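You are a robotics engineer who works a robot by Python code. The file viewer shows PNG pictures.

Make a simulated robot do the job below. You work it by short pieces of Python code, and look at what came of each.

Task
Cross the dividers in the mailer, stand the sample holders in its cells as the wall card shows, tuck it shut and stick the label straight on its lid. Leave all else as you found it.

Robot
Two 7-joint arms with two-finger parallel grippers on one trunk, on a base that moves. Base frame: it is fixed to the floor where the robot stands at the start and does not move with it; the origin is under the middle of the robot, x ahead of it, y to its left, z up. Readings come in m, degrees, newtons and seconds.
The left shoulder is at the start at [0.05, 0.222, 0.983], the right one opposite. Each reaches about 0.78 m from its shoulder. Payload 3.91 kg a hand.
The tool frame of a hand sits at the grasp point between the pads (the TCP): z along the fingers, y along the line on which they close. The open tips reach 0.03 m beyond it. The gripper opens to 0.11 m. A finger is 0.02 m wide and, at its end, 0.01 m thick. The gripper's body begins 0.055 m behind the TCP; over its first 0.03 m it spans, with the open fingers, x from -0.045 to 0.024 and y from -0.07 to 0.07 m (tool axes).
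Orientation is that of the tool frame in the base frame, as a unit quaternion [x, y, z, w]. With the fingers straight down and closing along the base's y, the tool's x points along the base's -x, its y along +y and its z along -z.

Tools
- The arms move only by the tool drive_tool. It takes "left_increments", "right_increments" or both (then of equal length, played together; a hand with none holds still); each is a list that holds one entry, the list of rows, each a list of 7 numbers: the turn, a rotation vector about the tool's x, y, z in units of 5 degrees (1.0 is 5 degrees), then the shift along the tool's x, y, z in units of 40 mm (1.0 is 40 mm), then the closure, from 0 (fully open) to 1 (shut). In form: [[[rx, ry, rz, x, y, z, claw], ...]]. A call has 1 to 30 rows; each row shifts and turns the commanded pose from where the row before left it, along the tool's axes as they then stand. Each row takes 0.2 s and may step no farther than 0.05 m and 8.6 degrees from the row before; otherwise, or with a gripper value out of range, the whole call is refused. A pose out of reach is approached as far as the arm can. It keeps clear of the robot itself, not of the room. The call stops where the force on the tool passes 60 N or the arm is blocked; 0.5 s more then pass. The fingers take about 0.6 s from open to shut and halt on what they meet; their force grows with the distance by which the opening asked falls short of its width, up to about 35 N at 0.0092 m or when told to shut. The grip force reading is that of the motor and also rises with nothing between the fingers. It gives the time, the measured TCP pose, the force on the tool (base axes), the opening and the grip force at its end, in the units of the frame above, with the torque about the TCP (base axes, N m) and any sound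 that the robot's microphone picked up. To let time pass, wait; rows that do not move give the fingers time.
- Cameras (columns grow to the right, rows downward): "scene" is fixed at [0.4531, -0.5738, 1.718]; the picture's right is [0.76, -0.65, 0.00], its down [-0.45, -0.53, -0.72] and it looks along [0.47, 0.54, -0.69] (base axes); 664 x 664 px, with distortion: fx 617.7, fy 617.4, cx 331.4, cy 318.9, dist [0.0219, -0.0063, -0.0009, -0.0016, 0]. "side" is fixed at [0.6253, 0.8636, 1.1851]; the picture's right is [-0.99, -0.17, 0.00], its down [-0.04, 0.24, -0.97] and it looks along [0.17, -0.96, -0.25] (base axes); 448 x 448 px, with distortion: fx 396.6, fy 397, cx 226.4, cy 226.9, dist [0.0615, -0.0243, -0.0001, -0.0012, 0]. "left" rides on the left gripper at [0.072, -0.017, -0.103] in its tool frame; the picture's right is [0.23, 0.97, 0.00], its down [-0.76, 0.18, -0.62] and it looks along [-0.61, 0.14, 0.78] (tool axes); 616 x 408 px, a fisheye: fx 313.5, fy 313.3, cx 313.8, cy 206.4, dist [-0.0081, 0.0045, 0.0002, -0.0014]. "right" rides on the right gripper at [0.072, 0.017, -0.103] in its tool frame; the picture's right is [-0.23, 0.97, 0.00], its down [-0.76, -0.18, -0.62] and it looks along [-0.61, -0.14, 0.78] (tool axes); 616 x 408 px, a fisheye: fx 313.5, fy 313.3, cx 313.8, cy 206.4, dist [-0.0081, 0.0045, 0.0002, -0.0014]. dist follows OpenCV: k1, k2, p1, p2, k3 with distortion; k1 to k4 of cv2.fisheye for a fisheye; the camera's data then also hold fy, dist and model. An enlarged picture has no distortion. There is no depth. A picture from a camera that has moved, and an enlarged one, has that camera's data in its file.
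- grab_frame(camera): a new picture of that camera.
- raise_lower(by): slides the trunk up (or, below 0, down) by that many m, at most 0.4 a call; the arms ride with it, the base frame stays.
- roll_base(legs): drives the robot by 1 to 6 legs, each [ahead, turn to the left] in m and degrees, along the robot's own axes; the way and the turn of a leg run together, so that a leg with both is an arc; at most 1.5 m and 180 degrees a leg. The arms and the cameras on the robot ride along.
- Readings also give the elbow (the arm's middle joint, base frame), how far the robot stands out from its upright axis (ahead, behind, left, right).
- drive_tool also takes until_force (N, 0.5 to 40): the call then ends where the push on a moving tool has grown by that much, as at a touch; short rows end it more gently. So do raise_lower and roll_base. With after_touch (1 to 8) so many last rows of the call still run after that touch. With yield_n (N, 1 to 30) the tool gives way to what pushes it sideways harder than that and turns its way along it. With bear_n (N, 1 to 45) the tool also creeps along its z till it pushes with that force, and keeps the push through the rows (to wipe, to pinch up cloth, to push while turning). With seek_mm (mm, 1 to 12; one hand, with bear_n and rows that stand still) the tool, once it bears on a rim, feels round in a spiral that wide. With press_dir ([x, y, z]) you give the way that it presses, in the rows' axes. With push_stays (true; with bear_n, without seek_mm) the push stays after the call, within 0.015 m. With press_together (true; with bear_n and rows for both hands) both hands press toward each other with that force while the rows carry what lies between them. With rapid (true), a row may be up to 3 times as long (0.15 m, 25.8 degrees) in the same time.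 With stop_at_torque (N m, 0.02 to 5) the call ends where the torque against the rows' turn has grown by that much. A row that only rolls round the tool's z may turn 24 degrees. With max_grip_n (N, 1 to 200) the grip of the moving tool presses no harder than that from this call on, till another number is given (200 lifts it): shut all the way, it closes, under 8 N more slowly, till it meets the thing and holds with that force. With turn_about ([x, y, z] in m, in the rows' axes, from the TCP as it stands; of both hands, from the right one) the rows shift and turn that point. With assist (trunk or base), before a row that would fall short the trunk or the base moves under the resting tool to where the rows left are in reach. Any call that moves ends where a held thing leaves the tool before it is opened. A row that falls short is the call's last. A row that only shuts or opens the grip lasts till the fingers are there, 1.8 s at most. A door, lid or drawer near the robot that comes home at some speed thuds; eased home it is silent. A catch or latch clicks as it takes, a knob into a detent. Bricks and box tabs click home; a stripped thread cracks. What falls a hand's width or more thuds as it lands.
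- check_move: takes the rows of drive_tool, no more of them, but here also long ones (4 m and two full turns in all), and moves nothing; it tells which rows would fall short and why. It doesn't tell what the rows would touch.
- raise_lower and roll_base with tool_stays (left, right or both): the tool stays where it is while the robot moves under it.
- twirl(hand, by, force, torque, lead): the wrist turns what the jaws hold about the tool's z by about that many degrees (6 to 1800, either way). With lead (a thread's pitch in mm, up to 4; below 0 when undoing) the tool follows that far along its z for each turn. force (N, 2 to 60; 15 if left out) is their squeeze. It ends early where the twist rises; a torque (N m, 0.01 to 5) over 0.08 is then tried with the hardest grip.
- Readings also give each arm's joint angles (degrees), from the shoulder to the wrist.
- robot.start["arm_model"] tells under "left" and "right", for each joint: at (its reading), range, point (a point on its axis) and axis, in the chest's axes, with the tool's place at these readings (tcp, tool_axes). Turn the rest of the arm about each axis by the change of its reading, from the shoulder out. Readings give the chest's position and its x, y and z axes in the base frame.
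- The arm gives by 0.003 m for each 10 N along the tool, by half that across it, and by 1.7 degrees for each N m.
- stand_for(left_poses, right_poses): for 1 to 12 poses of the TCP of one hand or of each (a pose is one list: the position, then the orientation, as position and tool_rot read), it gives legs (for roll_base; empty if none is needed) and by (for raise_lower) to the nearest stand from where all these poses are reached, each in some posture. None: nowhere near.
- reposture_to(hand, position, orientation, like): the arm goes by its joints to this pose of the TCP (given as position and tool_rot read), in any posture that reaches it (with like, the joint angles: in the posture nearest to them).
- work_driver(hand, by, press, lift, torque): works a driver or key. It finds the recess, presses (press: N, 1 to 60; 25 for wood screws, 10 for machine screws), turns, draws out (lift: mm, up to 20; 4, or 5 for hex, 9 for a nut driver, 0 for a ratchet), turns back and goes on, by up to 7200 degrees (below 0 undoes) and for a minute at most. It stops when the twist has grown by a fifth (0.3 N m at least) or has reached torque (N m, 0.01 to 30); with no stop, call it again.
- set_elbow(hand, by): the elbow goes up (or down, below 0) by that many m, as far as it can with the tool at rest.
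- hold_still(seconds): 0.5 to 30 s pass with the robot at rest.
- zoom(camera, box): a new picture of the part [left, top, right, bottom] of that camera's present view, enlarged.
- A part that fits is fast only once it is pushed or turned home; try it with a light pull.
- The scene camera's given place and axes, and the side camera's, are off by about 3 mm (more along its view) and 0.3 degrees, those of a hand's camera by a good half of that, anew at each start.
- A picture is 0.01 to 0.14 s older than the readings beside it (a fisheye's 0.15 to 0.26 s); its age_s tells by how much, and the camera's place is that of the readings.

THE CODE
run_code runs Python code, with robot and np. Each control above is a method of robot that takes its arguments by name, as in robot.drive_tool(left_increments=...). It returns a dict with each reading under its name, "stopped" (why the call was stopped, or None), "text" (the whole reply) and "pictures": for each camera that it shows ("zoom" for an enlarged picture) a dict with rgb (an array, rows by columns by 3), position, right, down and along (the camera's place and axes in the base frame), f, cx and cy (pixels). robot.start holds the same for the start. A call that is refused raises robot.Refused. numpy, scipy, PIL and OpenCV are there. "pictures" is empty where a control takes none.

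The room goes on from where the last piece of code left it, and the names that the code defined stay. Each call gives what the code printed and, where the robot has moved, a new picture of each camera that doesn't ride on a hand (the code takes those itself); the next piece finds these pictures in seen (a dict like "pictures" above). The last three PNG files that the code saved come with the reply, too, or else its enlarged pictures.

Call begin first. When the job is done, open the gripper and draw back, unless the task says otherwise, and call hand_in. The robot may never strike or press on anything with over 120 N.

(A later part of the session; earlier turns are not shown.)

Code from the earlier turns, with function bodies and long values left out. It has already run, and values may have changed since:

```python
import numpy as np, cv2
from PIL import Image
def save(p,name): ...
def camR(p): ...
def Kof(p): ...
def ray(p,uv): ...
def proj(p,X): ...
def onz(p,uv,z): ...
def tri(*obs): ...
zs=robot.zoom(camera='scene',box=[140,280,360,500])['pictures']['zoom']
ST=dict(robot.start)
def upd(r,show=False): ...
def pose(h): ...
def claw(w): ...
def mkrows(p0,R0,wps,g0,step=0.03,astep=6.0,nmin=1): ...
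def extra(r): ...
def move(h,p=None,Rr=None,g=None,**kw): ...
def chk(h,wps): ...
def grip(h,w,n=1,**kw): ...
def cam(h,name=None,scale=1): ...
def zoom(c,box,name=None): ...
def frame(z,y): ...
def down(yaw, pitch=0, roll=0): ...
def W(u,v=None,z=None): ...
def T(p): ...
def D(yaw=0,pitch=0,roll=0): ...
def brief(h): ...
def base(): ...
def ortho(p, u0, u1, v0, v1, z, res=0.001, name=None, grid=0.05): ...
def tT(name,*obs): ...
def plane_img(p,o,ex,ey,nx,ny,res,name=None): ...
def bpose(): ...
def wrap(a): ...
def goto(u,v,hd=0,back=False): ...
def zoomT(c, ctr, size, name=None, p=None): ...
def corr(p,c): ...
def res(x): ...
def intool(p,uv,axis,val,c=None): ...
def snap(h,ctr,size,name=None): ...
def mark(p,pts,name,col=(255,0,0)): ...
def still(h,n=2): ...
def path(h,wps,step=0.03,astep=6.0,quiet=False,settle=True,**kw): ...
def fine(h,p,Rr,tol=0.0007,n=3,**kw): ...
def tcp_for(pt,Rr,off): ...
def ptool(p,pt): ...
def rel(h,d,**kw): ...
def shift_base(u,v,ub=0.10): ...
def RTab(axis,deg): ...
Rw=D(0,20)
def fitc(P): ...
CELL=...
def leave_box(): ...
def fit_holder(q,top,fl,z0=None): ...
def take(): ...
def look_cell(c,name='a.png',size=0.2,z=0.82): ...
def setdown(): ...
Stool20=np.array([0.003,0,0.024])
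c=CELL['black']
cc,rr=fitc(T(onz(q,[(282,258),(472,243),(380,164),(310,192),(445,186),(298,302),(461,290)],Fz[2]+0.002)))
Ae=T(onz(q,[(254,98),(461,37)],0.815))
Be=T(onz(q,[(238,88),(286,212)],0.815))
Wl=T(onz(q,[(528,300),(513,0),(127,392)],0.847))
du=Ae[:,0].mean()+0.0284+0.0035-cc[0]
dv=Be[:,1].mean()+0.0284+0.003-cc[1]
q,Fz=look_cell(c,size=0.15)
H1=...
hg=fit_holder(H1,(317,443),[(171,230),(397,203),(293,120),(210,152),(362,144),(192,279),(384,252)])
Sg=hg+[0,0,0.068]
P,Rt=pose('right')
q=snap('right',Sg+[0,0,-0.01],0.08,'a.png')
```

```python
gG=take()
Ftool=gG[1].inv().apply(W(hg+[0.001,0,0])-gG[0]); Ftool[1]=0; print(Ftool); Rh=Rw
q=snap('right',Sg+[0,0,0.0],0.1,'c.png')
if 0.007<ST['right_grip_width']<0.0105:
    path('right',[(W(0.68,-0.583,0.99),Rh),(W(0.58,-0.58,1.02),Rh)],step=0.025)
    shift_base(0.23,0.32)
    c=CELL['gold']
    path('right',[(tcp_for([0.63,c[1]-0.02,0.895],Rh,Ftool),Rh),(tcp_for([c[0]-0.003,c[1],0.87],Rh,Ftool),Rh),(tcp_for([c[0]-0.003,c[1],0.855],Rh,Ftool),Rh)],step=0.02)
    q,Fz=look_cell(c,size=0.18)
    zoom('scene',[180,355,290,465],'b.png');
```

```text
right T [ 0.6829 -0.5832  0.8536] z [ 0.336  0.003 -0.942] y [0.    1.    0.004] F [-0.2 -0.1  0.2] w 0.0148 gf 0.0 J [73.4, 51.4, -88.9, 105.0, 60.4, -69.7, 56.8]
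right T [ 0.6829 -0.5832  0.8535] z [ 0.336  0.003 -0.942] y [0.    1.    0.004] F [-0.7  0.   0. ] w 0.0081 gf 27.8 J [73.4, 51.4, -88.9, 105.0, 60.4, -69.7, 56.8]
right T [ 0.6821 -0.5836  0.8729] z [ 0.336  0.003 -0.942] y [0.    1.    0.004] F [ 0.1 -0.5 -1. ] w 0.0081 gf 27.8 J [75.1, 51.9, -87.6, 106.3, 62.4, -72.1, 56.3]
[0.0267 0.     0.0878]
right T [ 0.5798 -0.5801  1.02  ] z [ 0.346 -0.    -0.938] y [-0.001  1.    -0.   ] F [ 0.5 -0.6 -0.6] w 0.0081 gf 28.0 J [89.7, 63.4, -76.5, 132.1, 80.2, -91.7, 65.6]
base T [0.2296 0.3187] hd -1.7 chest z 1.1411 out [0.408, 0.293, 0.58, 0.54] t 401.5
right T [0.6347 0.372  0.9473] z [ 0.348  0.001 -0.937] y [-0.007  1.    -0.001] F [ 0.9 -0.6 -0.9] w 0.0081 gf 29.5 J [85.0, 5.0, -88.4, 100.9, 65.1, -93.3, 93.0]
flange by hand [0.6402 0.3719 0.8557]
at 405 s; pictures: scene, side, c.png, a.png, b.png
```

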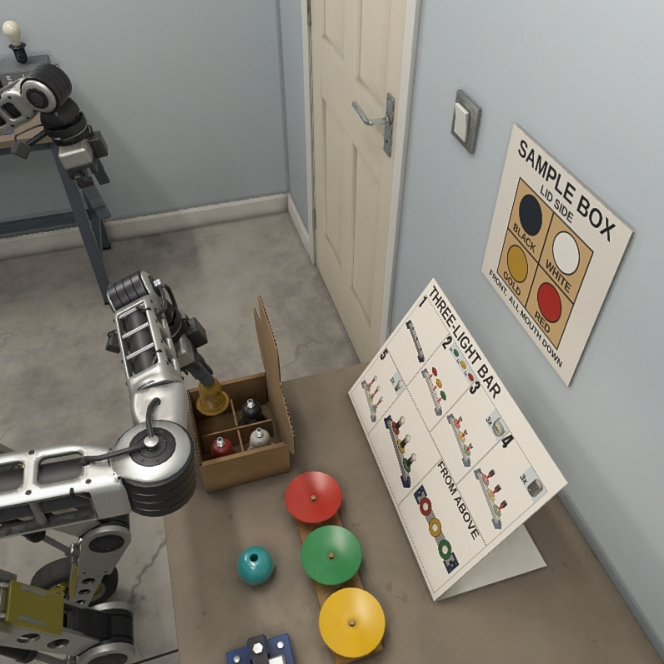

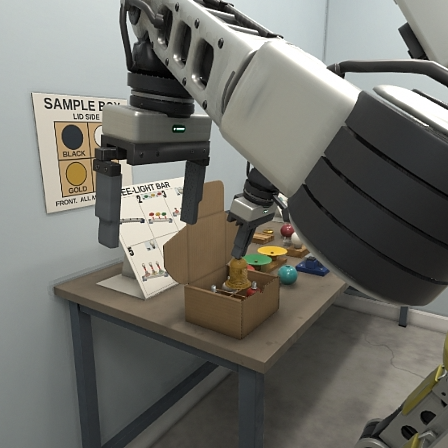

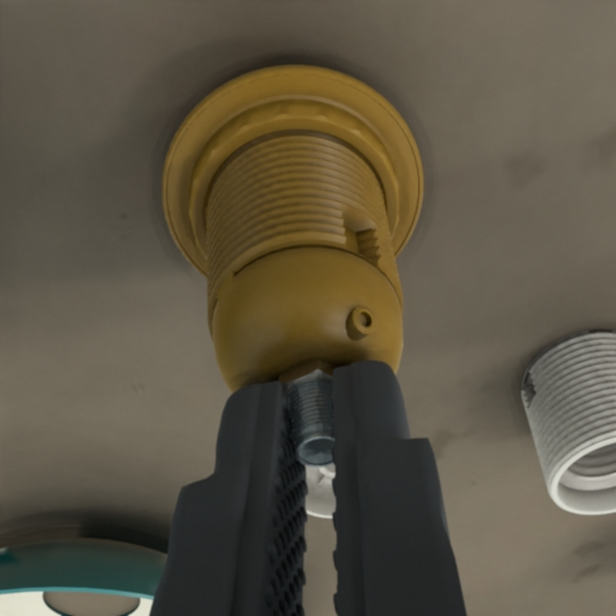

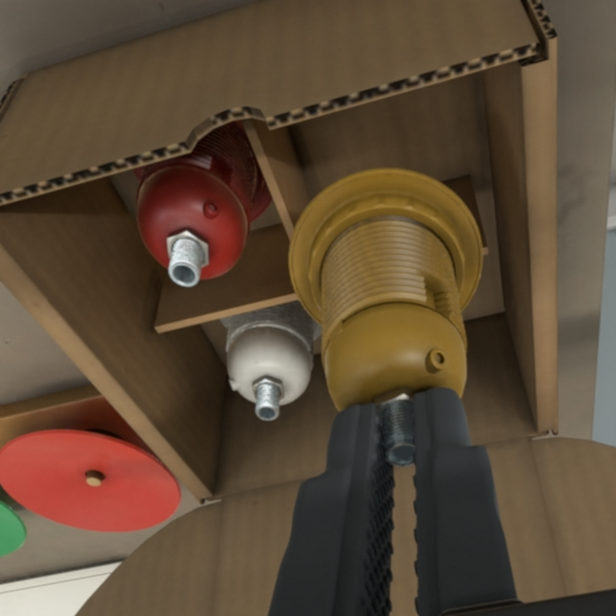

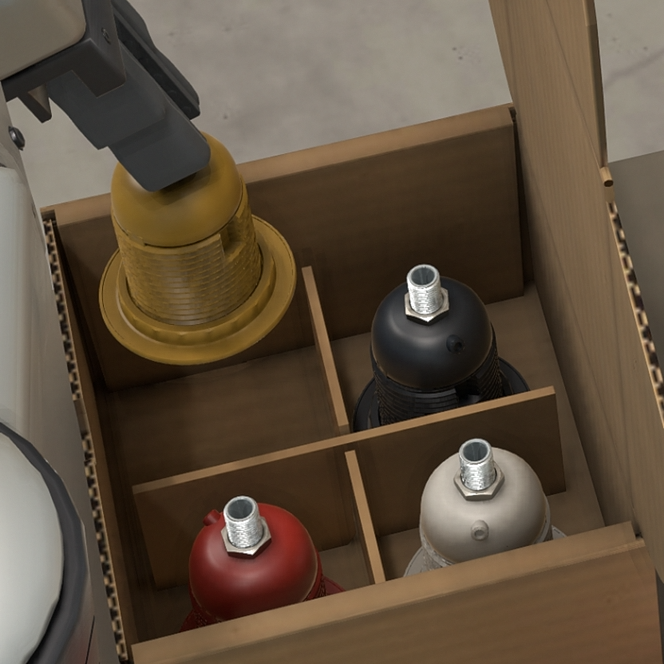

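```python
cc,rr=fitc(T(onz(q,[(289,262),(483,248),(388,168),(318,196),(455,190),(305,307),(471,296)],Fz[2]+0.002))); print(cc,rr)
Ae=T(onz(q,[(156,327),(295,294),(486,246)],0.815)); Be=T(onz(q,[(252,122),(292,222)],0.815)); Wl=T(onz(q,[(521,64),(537,430),(270,127)],0.847))
print('A front edge',Ae,'B left edge',Be,'wall',Wl)
du=Ae[1:,0].mean()-0.0284-0.002-cc[0]; dv=Be[:,1].mean()+0.0284+0.003-cc[1]; print(du,dv)
rel('right',[du,dv,-0.008],step=0.004,until_force=2)
rel('right',[0,0,-0.027],step=0.006,until_force=2)
q,Fz=look_cell(c,size=0.15)
zoom('scene',[180,355,290,465],'b.png');
```

```text
[0.6406 0.3734] 0.02864300229545893
A front edge [[0.6711 0.274  0.815 ]
 [0.6713 0.3321 0.815 ]
 [0.6705 0.4062 0.815 ]] B left edge [[0.6116 0.3411 0.815 ]
 [0.644  0.3413 0.815 ]] wall [[0.6026 0.4171 0.847 ]
 [0.7407 0.4166 0.847 ]
 [0.601  0.3527 0.847 ]]
-4.394315000011417e-05 -0.0008036644559279438
right T [0.6328 0.3714 0.9404] z [ 0.346  0.001 -0.938] y [-0.005  1.    -0.001] F [-0.5 -0.  -1. ] w 0.0081 gf 30.0 J [84.3, 5.2, -89.1, 100.9, 64.3, -92.7, 92.9]
right T [0.6345 0.3705 0.9125] z [ 0.346  0.003 -0.938] y [-0.005  1.     0.001] F [ 0.4 -0.2 -0.5] w 0.0081 gf 29.8 J [82.2, 5.2, -92.4, 100.1, 61.6, -89.6, 93.7]
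flange by hand [0.6398 0.3706 0.8209]
at 408 s; pictures: scene, side, a.png, b.png
```

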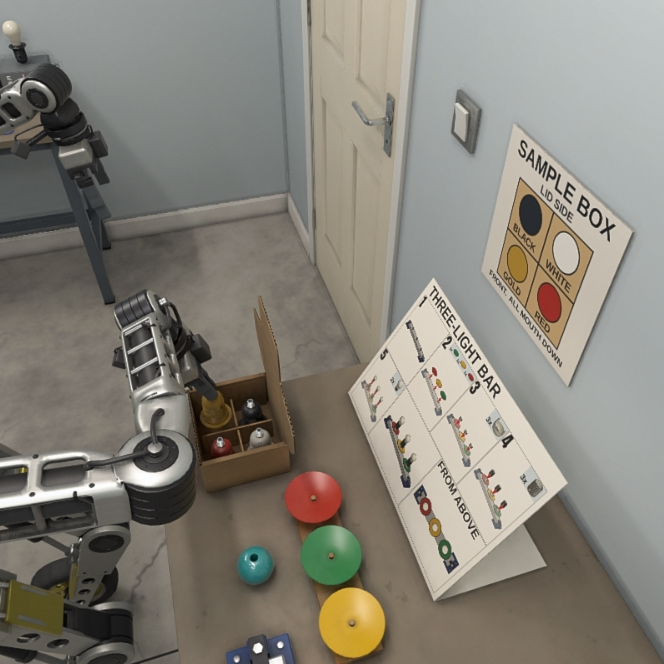

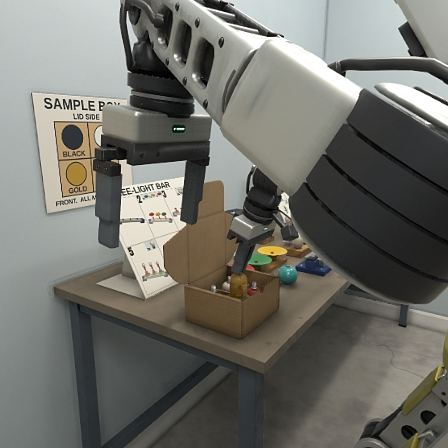

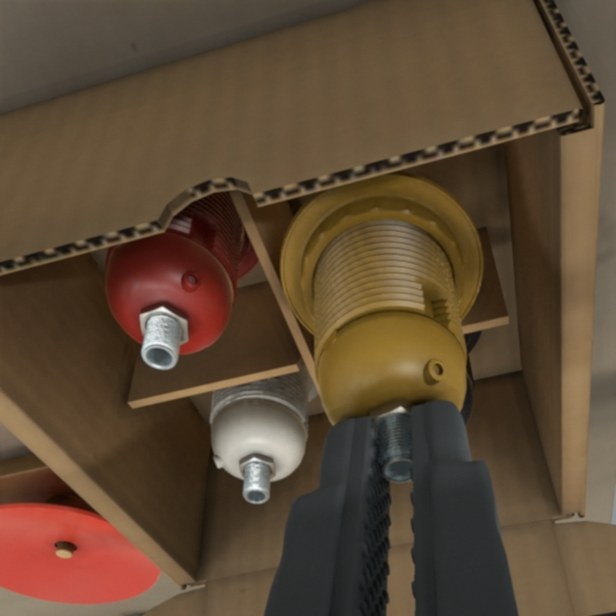

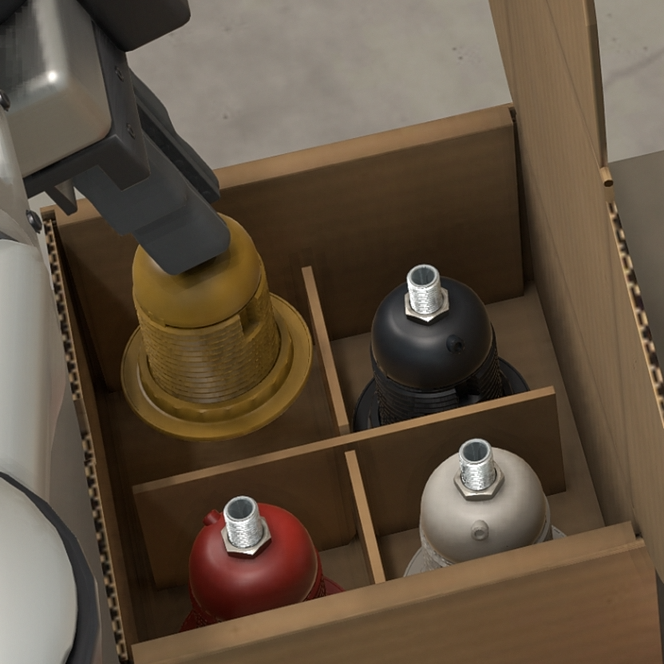

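```python
if setdown():
    leave_box()
    move('right',W(0.675,0.325,0.95),D(0,-3),0.0)
    q=snap('right',[0.675,0.339,0.82],0.24,'a.png')
    ortho(q,0.58,0.78,0.24,0.44,0.815,0.00025,'c.png',grid=0.02);
    path('right',[(W(0.60,0.26,1.0),Rw),(W(0.58,0.05,1.04),Rw)])
    zoom('scene',[170,350,310,500],'b.png')
```

```text
right T [0.6344 0.3709 0.8703] z [ 0.346  0.003 -0.938] y [-0.005  1.     0.001] F [ 0.2 -0.5 -1.3] w 0.0081 gf 29.4 J [77.8, 4.9, -96.0, 97.9, 56.7, -86.0, 94.0]
STOPPED: stopped in row 7 (right hand): the force on the tool changed by as much as was asked; the commanded pose now lies on the row's line, as far along as the tool got
right T [0.6344 0.3723 0.8577] z [ 0.346  0.001 -0.938] y [-0.005  1.    -0.001] F [ 0.3 -0.3 -0.4] w 0.0081 gf 29.3 J [76.3, 4.7, -97.1, 97.2, 55.1, -85.0, 94.2]
flange by hand [0.6398 0.3722 0.7661]
right T [0.6344 0.3723 0.8577] z [ 0.346  0.001 -0.938] y [-0.005  1.    -0.001] F [ 0.  -0.1 -0.7] w 0.0241 gf 0.1 J [76.3, 4.7, -97.1, 97.2, 55.1, -85.0, 94.2]
right T [0.6754 0.3259 0.9488] z [-0.06   0.003 -0.998] y [-0.001  1.     0.004] F [-0.3  0.4  0.1] w 0.1101 gf 0.1 J [82.2, 8.6, -80.6, 80.4, 84.4, -97.8, 69.5]
right T [0.5774 0.0509 1.0402] z [ 0.344 -0.002 -0.939] y [0.007 1.    0.001] F [-0.1 -0.5  0.2] w 0.1101 gf 0.1 J [87.4, 74.3, -68.7, 136.4, 85.5, -93.5, 59.7]
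at 419 s; pictures: scene, side, a.png, c.png, b.png
```

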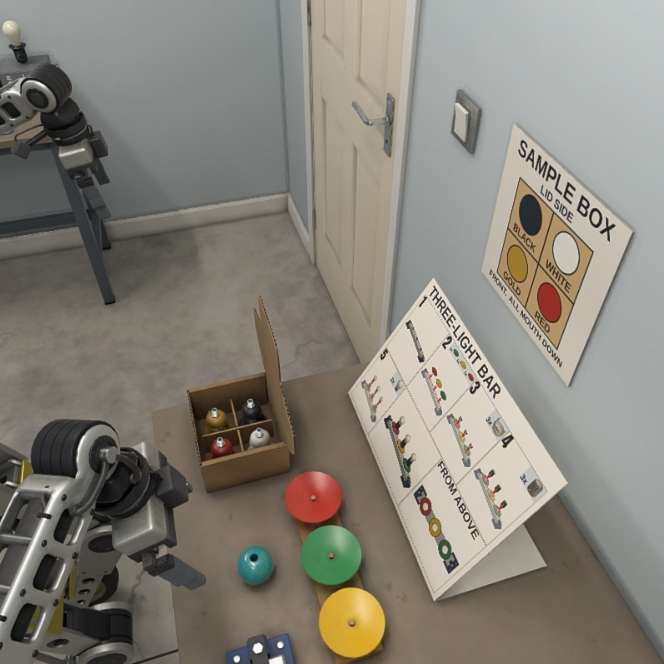

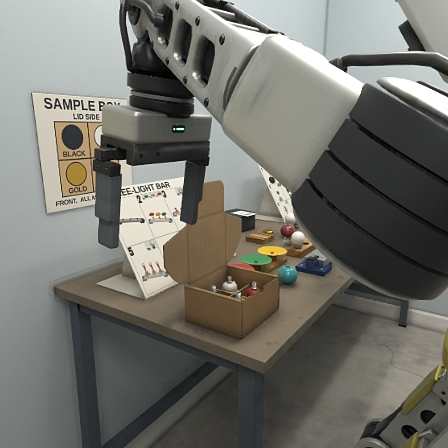

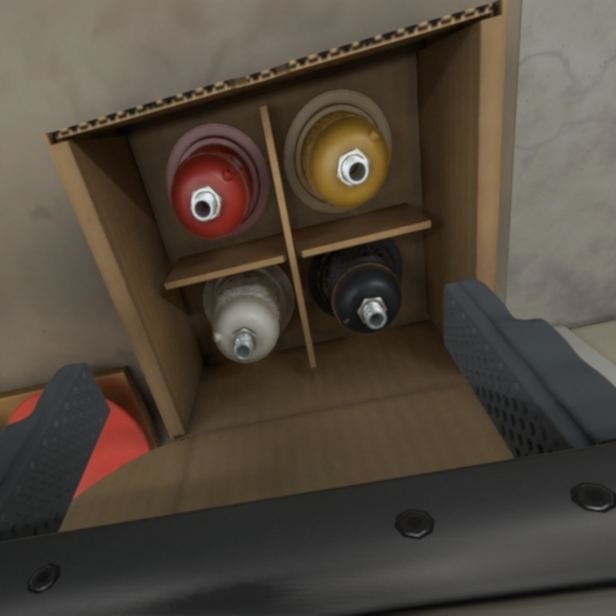

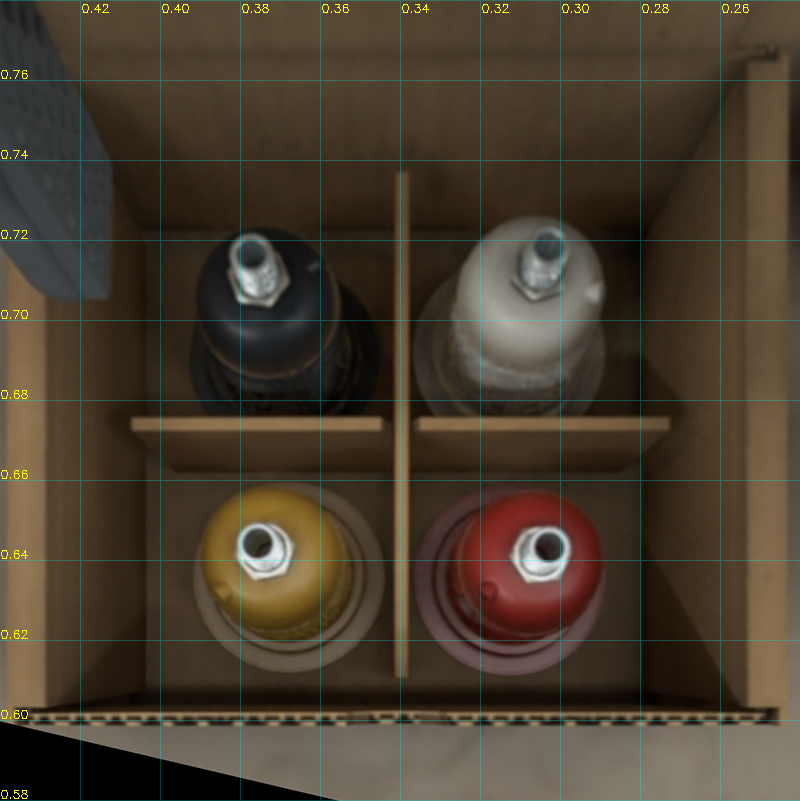

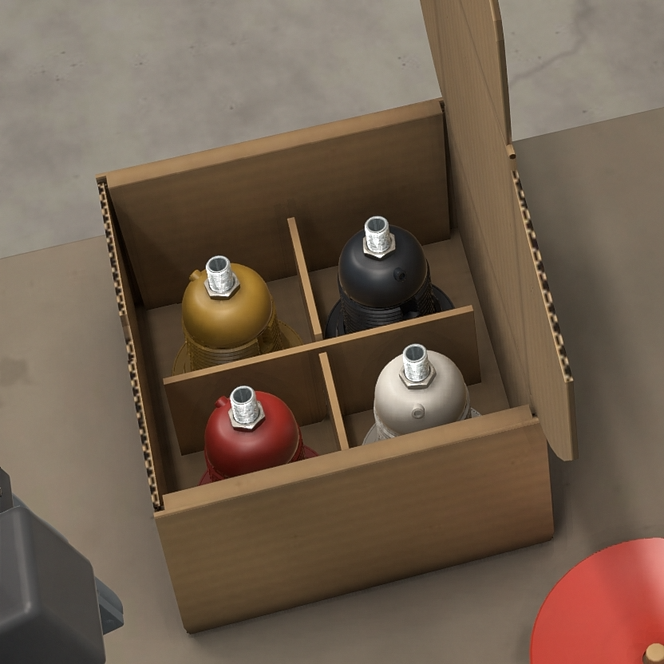

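```python
move('left',W(0.53,0.55,1.0),D(-10,35),claw(0.11))
move('left',W(0.56,0.36,0.92),D(0,60))
q=snap('left',[0.745,0.339,0.95],0.36,'a.png')
def lidview(q,name,u=0.7445,res=0.0004):
    im=plane_img(q,[u,0.51,1.09],[0,-1,0],[0,0,-1],int(0.34/res),int(0.27/res),res); ov=im.copy()
    for v in np.arange(0.18,0.51,0.02): x=int(round((0.51-v)/res)); cv2.line(ov,(x,0),(x,im.shape[0]),(0,255,255),1)
    for z in np.arange(0.84,1.09,0.02): y=int(round((1.09-z)/res)); cv2.line(ov,(0,y),(im.shape[1],y),(0,255,255),1)
    im=cv2.addWeighted(im,0.85,ov,0.15,0)
    for v in np.arange(0.18,0.51,0.02): x=int(round((0.51-v)/res)); cv2.putText(im,'%.2f'%v,(x,12),0,0.4,(255,255,0),1)
    for z in np.arange(0.84,1.09,0.02): y=int(round((1.09-z)/res)); cv2.putText(im,'%.2f'%z,(0,y),0,0.4,(255,255,0),1)
    Image.fromarray(im).save(name)
lidview(q,'b.png')
```

```text
left T [0.5298 0.6415 1.0504] z [ 0.373 -0.041 -0.927] y [ 0.094  0.996 -0.007] F [-0.3 -0.8  0.2] w 0.1102 gf 0.1 J [90.0, 101.4, -66.4, 143.7, 95.5, -86.6, 39.6]
left T [0.5299 0.6418 1.0502] z [ 0.381 -0.044 -0.923] y [ 0.093  0.996 -0.009] F [-0.1  0.5  0.5] w 0.1102 gf 0.0 J [90.0, 101.4, -66.5, 143.8, 95.2, -86.0, 39.8]
at 421 s; pictures: scene, side, a.png, b.png
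```

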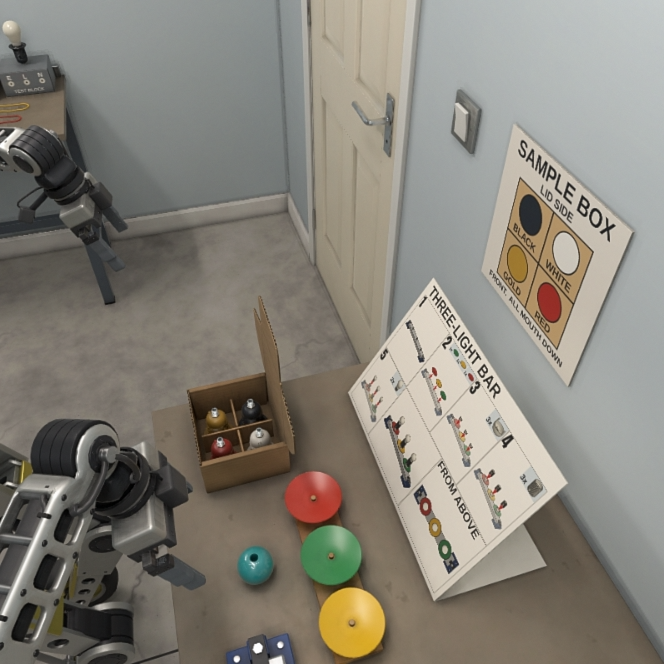

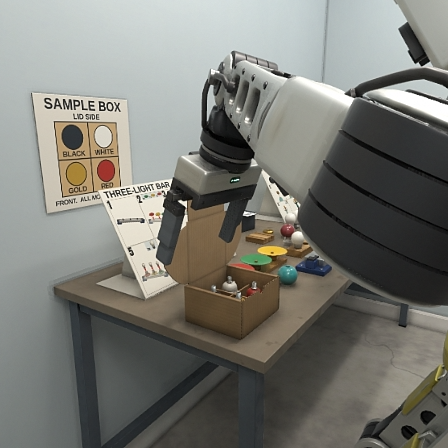

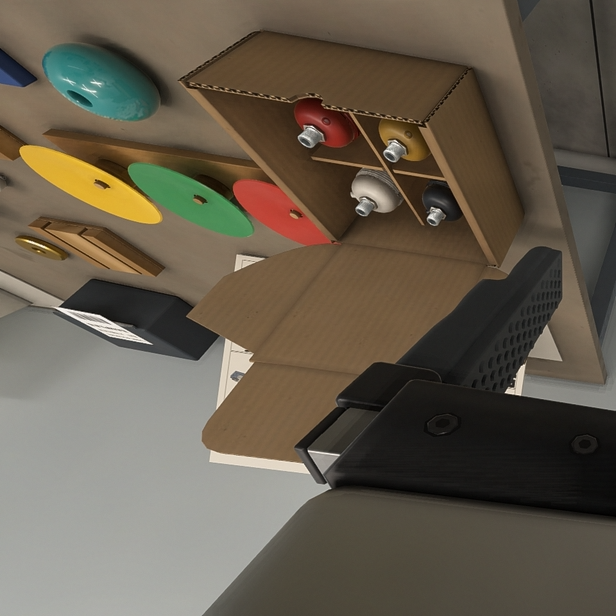

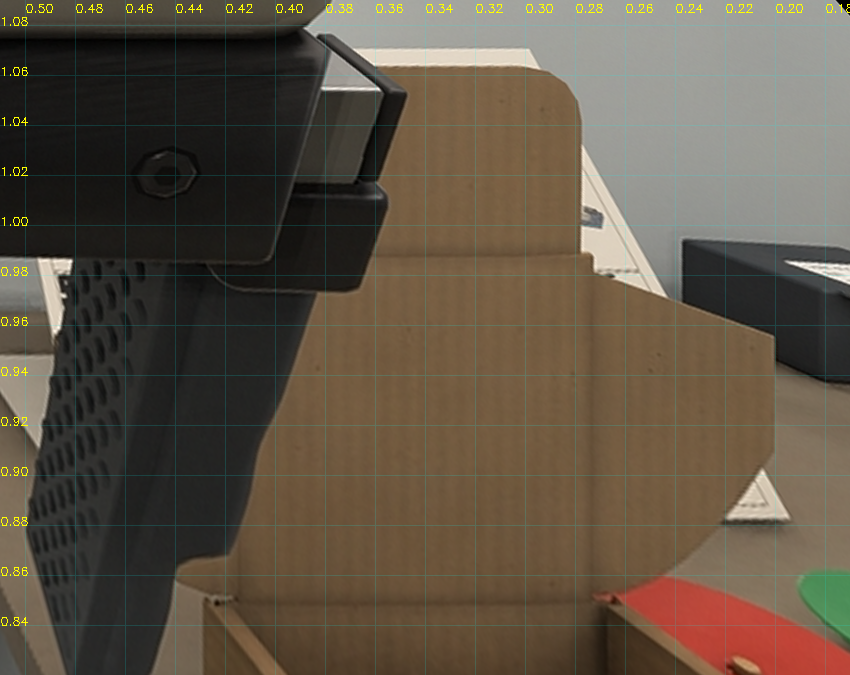

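```python
b,h=bpose()
r=upd(robot.roll_base(legs=[[-0.08,0],[0,float(-h)]])); base()
brief('left'); brief('right')
def ear_pose(side,phi,r=0.058,z=0.938,pitch=55,ax=None,tz=0.022):
    s=1 if side=='left' else -1
    if ax is None: ax=EAX[side]
    hd=s*(-90+phi); Rr=D(hd,pitch)
    d=-np.array([np.cos(np.radians(hd)),np.sin(np.radians(hd)),0])
    pt=np.array([ax[0],ax[1],z])+r*d
    return tcp_for(pt,Rr,[0,0,tz]),Rr
EAX={'left':np.array([0.745,0.411]),'right':np.array([0.745,0.268])}
pre=[(W(0.60,0.62,1.03),D(-40,40)),ear_pose('left',0,r=0.11,z=0.975)]
chk('left',pre+[ear_pose('left',p) for p in(0,30,60,90,120,140)]);
```

```text
base T [0.1465 0.322 ] hd -0.2 chest z 1.1426 out [0.379, 0.293, 0.583, 0.567] t 422.1
left T [0.4435 0.6511 1.0492] z [ 0.379 -0.038 -0.925] y [ 0.072  0.997 -0.012] F [-0.3  0.1 -0.4] w 0.1102 gf 0.1 J [90.0, 101.4, -66.5, 143.8, 95.2, -86.0, 39.7]
right T [0.5046 0.0608 1.0419] z [ 0.342  0.004 -0.94 ] y [-0.017  1.    -0.002] F [ 1.2 -0.1 -0.2] w 0.1101 gf 0.1 J [87.8, 74.1, -68.5, 136.2, 85.9, -94.0, 59.7]
every row is in reach
at 422 s; pictures: scene, side
```

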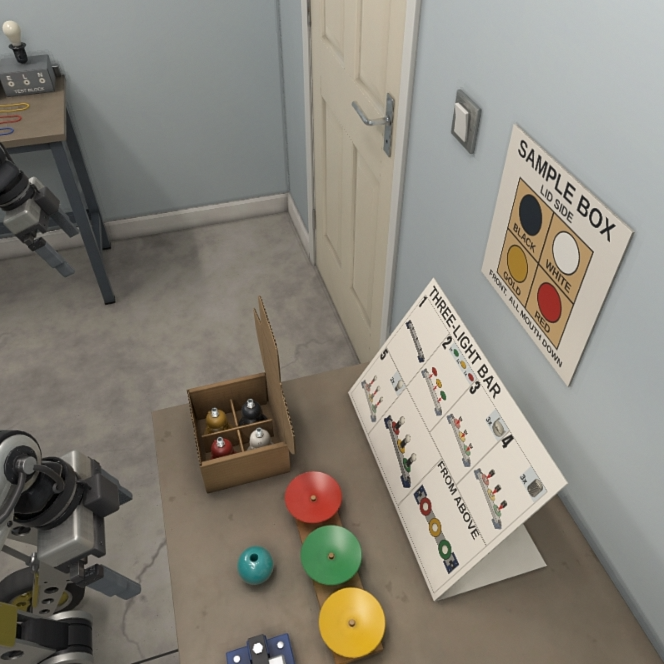

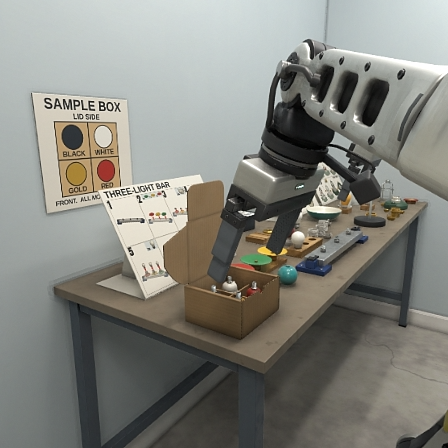

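```python
path('left',[(pre[0][0],pre[0][1],claw(0.03)),pre[1]])
q=snap('left',[0.745,0.46,0.92],0.2,'a.png')
mark(q,[[0.746,0.4835,0.955],[0.746,0.4835,0.91],[0.746,0.411,0.981],[0.746,0.411,0.849],[0.6045,0.415,0.847]],'a.png')
zoom('scene',[200,230,340,400],'b.png');
```

```text
left T [0.7444 0.5391 0.9878] z [ 0.001 -0.817 -0.577] y [ 1.     0.002 -0.   ] F [1.3 0.3 1.3] w 0.0302 gf 0.0 J [79.2, 33.1, -70.4, 37.7, 128.4, -88.1, -87.4]
at 426 s; pictures: scene, side, a.png, b.png
```

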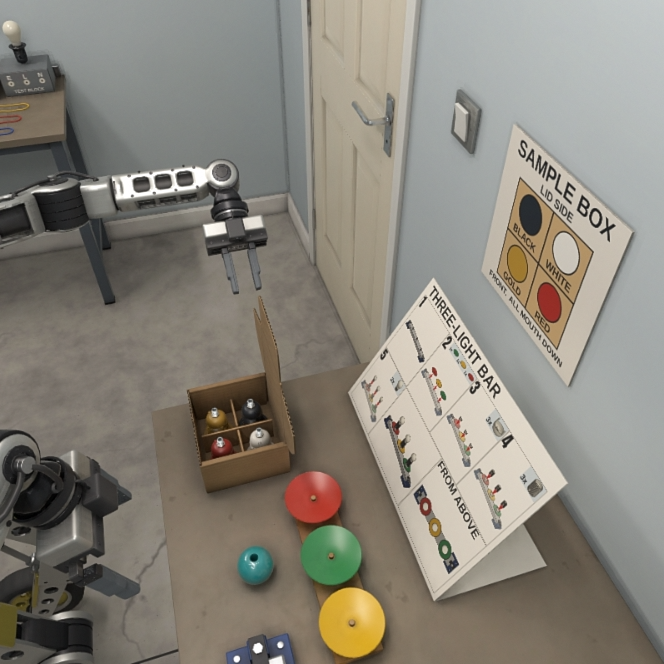

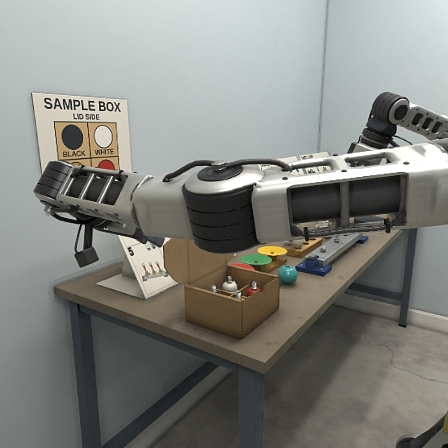

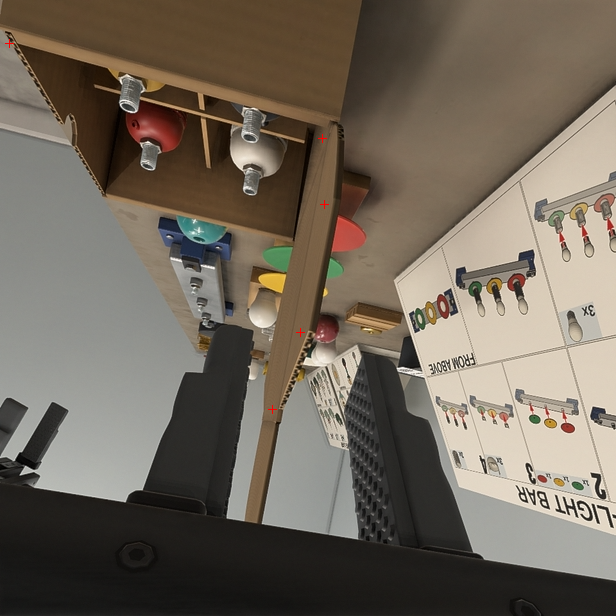

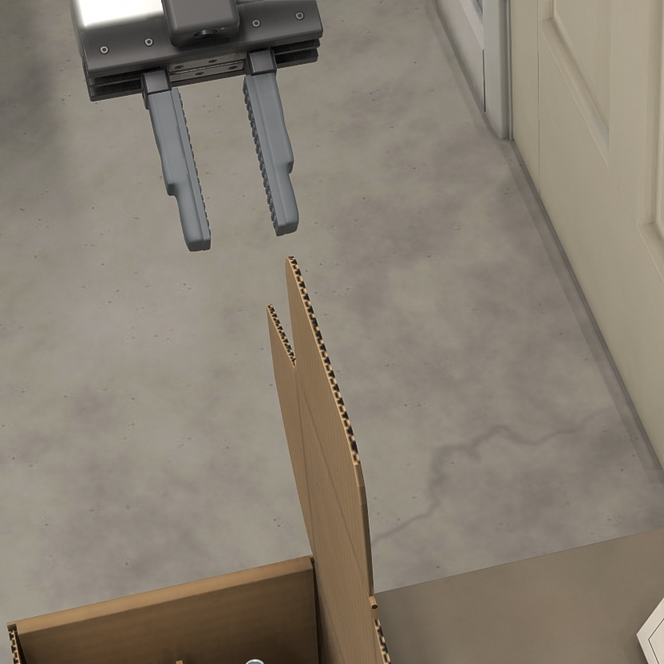

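```python
print('tips',intool(q,(252,327),2,0.03),intool(q,(360,353),2,0.03))
def onv(p,uv,v):
    o=T(p['position']); d=T(ray(p,uv)); return o+d*(v-o[1])/d[1]
def onu(p,uv,u):
    o=T(p['position']); d=T(ray(p,uv)); return o+d*(u-o[0])/d[0]
print(onv(q,(312,332),0.4835),onv(q,(334,205),0.4835),onv(q,(283,402),0.411),onv(q,(270,420),0.405),onv(q,(317,125),0.423),onv(q,(338,125),0.423))
```

```text
tips [ 0.0089 -0.0152  0.03  ] [0.0081 0.0163 0.03  ]
[0.7502 0.4835 0.954 ] [0.7495 0.4835 0.9097] [0.7509 0.411  0.9764] [0.7466 0.405  0.9862] [0.7418 0.423  0.8504] [0.7513 0.423  0.8479]
at 426 s; pictures: none, as the robot has not moved
```

```python
EAX['left']=np.array([0.7485,0.412])
path('left',[ear_pose('left',0,r=0.08,z=0.953),ear_pose('left',0,r=0.052,z=0.935)],step=0.008,until_force=3)
grip('left',0.006)
def arc(side,phis,**k): return [ear_pose(side,p,r=0.052,z=0.935,**k) for p in phis]
path('left',arc('left',range(5,46,5)),until_force=5)
print(ST['left_torque'])
zoom('scene',[160,260,360,500],'b.png');
q=snap('left',[0.72,0.43,0.90],0.2,'a.png')
```

```text
left T [0.747  0.4814 0.9474] z [-0.001 -0.822 -0.57 ] y [ 1.     0.001 -0.003] F [-0.3 -0.3 -0.3] w 0.0302 gf 0.1 J [75.0, 29.1, -72.2, 41.4, 128.8, -79.5, -86.1]
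left T [0.7469 0.4825 0.9485] z [ 0.002 -0.822 -0.569] y [1.    0.001 0.002] F [ 0.6 -0.7 -0.1] w 0.0066 gf 0.1 J [75.0, 29.3, -72.1, 41.5, 128.8, -79.4, -86.3]
left T [0.6993 0.4614 0.9476] z [ 0.58  -0.579 -0.573] y [0.707 0.707 0.002] F [-0.9  1.2  0.2] w 0.0062 gf 1.8 J [79.0, 53.7, -92.5, 101.6, 73.8, -25.4, 8.9]
[-0.03, -0.01, -0.05]
at 433 s; pictures: scene, side, b.png, a.png
```

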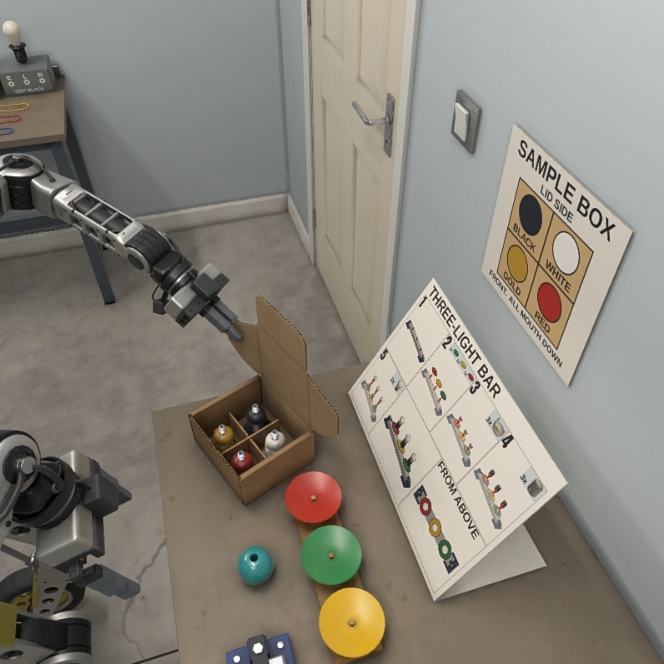

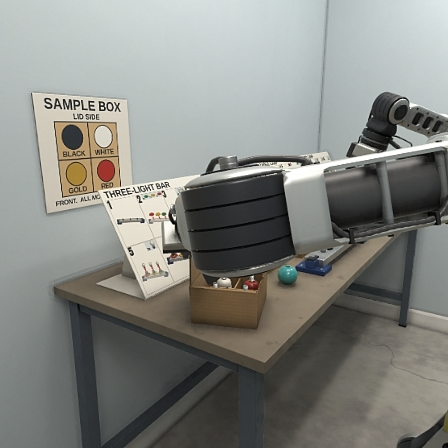

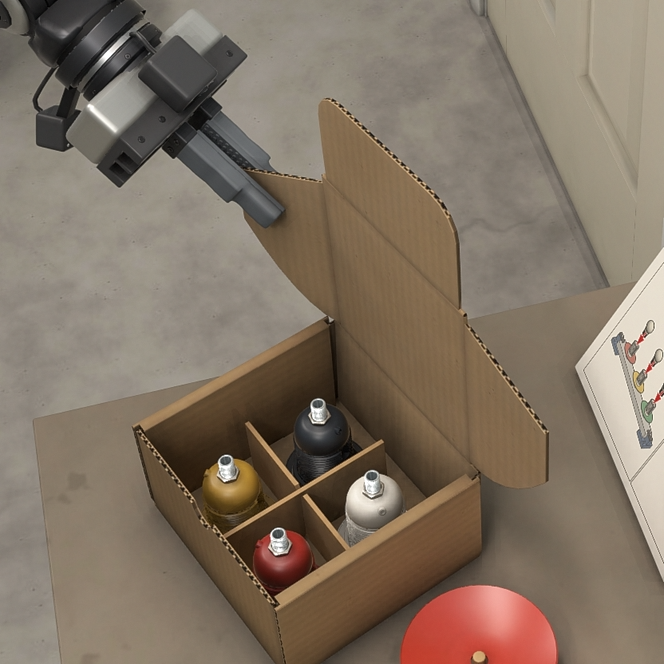

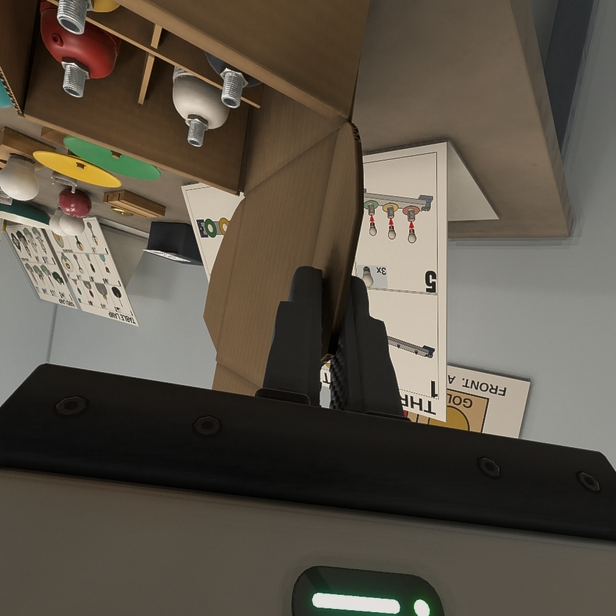

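```python
def boxpose(zz,FL,FR,RR=None):
    a=T(onz(zz,FL,0.848)); b=T(onz(zz,FR,0.848)); d=a-b; ang=np.degrees(np.arctan2(-d[0],d[1]))
    n=np.array([np.cos(np.radians(ang)),np.sin(np.radians(ang)),0]); c=(a+b)/2+0.0725*n
    print('FL',a,'FR',b,'w',np.linalg.norm(d).round(4),'yaw',ang.round(2),'centre',c); return c,ang
boxpose(zs,(142,333),(181,562))
path('left',arc('left',range(40,-1,-5)),until_force=5)
print(ST['left_torque'])
zz=zoom('scene',[140,280,360,500],'b.png');
```

```text
FL [0.6036 0.422  0.848 ] FR [0.6038 0.2564 0.848 ] w 0.1656 yaw 0.05 centre [0.6762 0.3393 0.848 ]
left T [0.7494 0.4805 0.9473] z [-0.003 -0.822 -0.569] y [ 1.    -0.003 -0.001] F [-0.3 -0.7 -0.7] w 0.0063 gf 2.3 J [74.8, 28.0, -72.0, 39.5, 128.5, -79.8, -87.3]
[-0.04, 0.0, 0.08]
at 435 s; pictures: scene, side, b.png
```

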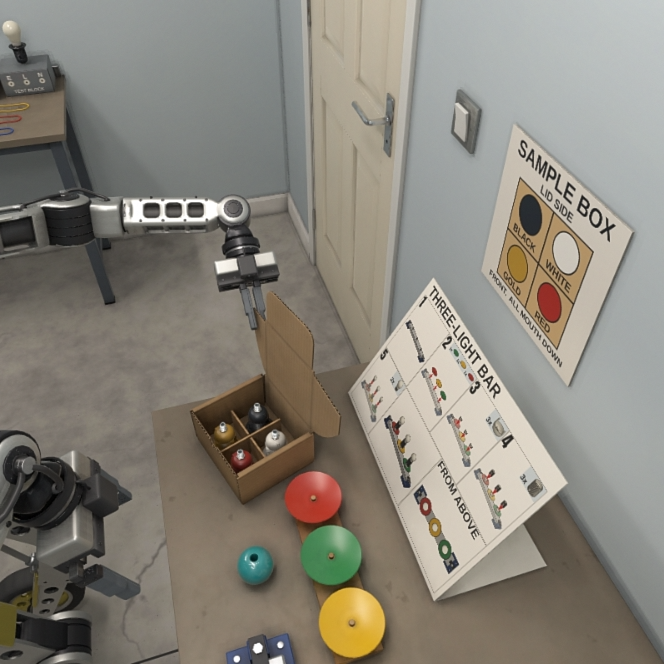

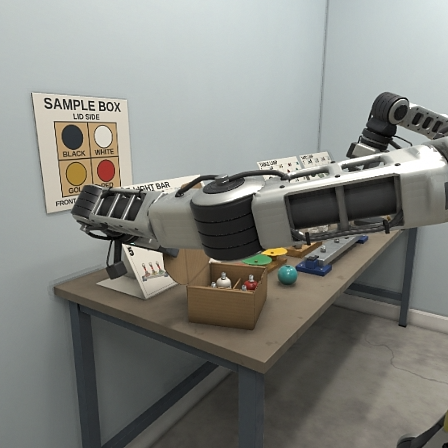

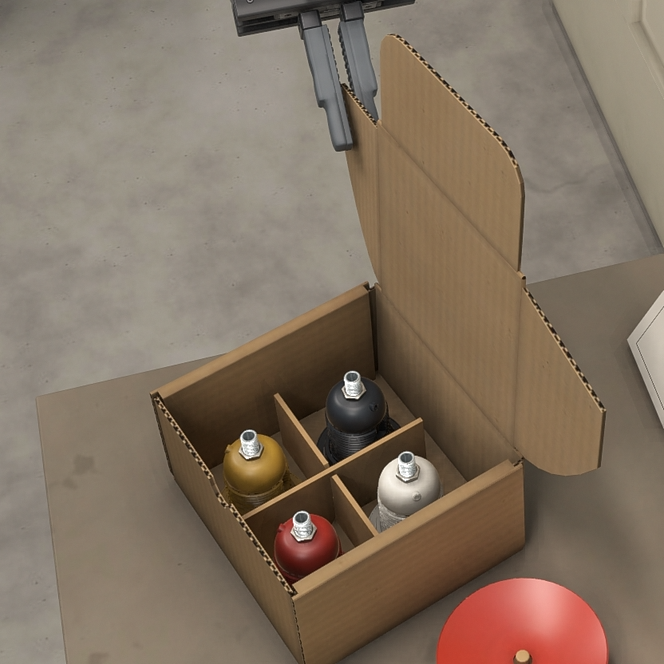

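```python
path('left',arc('left',range(5,21,5)),until_force=5)
grip('left',0.03)
path('left',[ear_pose('left',20,r=0.12,z=0.98)],step=0.015)
zz=zoom('scene',[160,280,380,510],'b.png');
q=snap('left',[0.73,0.42,0.90],0.25,'a.png')
```

```text
left T [0.7248 0.4781 0.9489] z [ 0.281 -0.765 -0.58 ] y [0.939 0.343 0.002] F [-0.2  0.5  0.4] w 0.0056 gf 0.0 J [72.3, 46.2, -77.7, 76.3, 122.8, -49.3, -59.2]
left T [0.7248 0.478  0.9488] z [ 0.281 -0.765 -0.58 ] y [0.939 0.343 0.002] F [ 0.3 -0.3  0. ] w 0.0303 gf 0.0 J [72.3, 46.3, -77.7, 76.3, 122.8, -49.3, -59.2]
left T [0.7007 0.5417 0.9908] z [ 0.279 -0.772 -0.572] y [ 0.94   0.342 -0.003] F [-0.3 -1.   0.2] w 0.0303 gf 0.1 J [75.1, 56.8, -75.7, 80.8, 127.7, -56.3, -61.2]
at 439 s; pictures: scene, side, b.png, a.png
```

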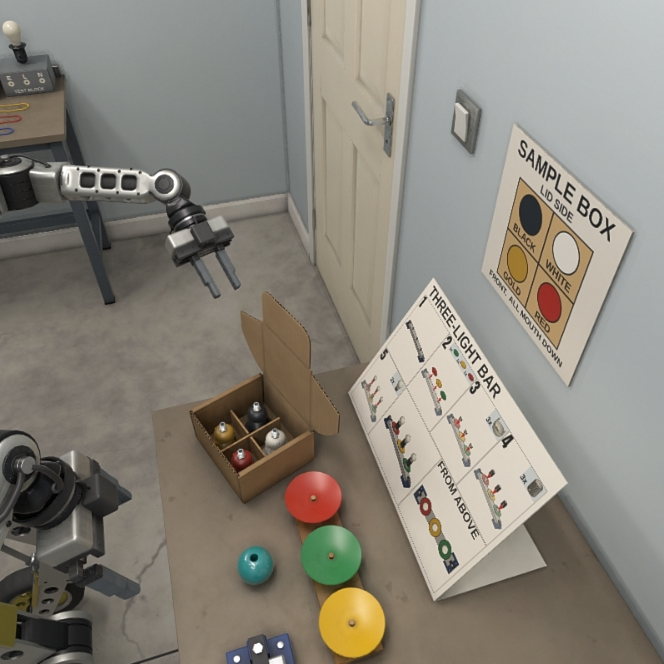

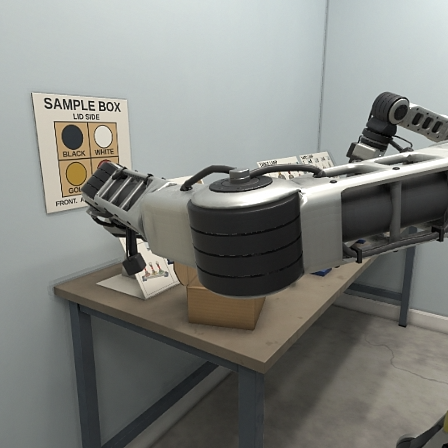

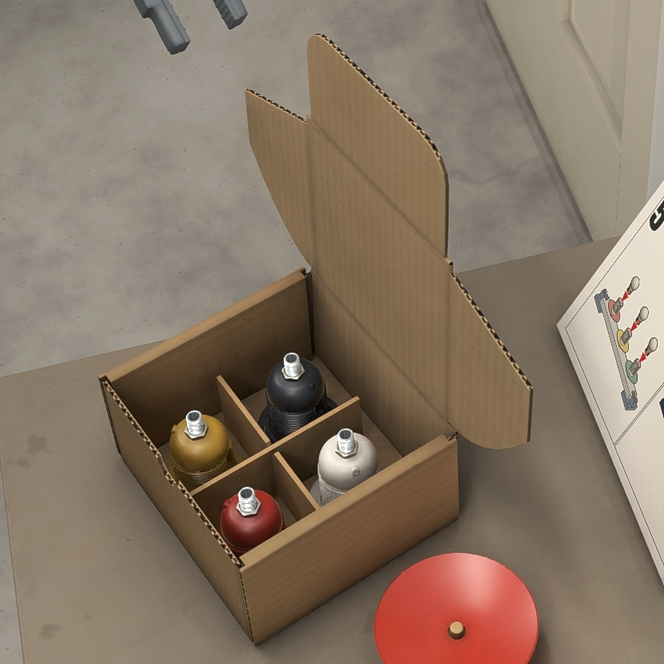

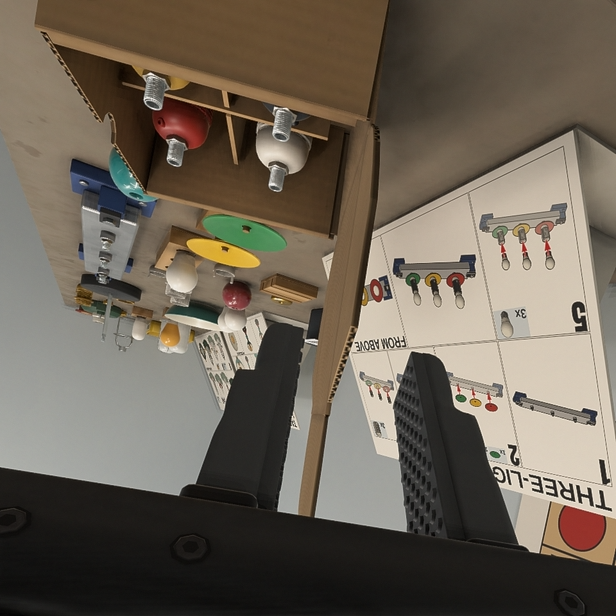

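```python
bc,ba=boxpose(zz,(99,378),(240,570))
def B(x,y,z,c=None,a=None):
    c=bc if c is None else c; a=ba if a is None else a
    ca,sa=np.cos(np.radians(a)),np.sin(np.radians(a))
    return np.array([c[0]+ca*x-sa*y,c[1]+sa*x+ca*y,z])
path('left',[(W(0.60,0.64,1.03),D(-40,40))])
def wall_pose(c,a,z=0.833,y=-0.035):
    Rr=D(90+a,20); return tcp_for(B(-0.071,y,z,c,a),Rr,[0,0,0.022]),Rr
wp=[(W(0.56,0.15,0.98),D(50,15),claw(0.02)),wall_pose(bc,ba,z=0.89)]
chk('right',wp+[wall_pose(bc,ba),wall_pose([0.675,0.339],0)])
path('right',wp)
move('right',*wall_pose(bc,ba,z=0.865),step=0.01)
q=snap('right',B(-0.071,-0.035,0.847),0.12,'a.png'); mark(q,[B(-0.071,y,0.847) for y in(-0.07,-0.05,-0.035,0)],'a.png')
```

```text
FL [0.6015 0.3741 0.848 ] FR [0.6594 0.2181 0.848 ] w 0.1664 yaw 20.36 centre [0.6984 0.3213 0.848 ]
left T [0.6    0.6412 1.0308] z [ 0.495 -0.405 -0.769] y [0.638 0.77  0.005] F [ 0.  -0.3  0. ] w 0.0303 gf 0.0 J [84.8, 85.1, -77.6, 113.8, 100.4, -57.7, -12.7]
every row is in reach
right T [0.6462 0.2584 0.9133] z [-0.124  0.321 -0.939] y [-0.937 -0.35   0.004] F [-0.6  0.5 -0.4] w 0.0203 gf 0.1 J [75.7, 25.3, -77.4, 76.4, 93.7, -83.5, -61.7]
right T [0.6481 0.2554 0.8838] z [-0.115  0.317 -0.941] y [-0.937 -0.348 -0.003] F [ 0.8 -0.8 -0.6] w 0.0203 gf 0.0 J [73.0, 25.1, -78.2, 75.5, 91.5, -80.9, -63.1]
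at 446 s; pictures: scene, side, a.png
```

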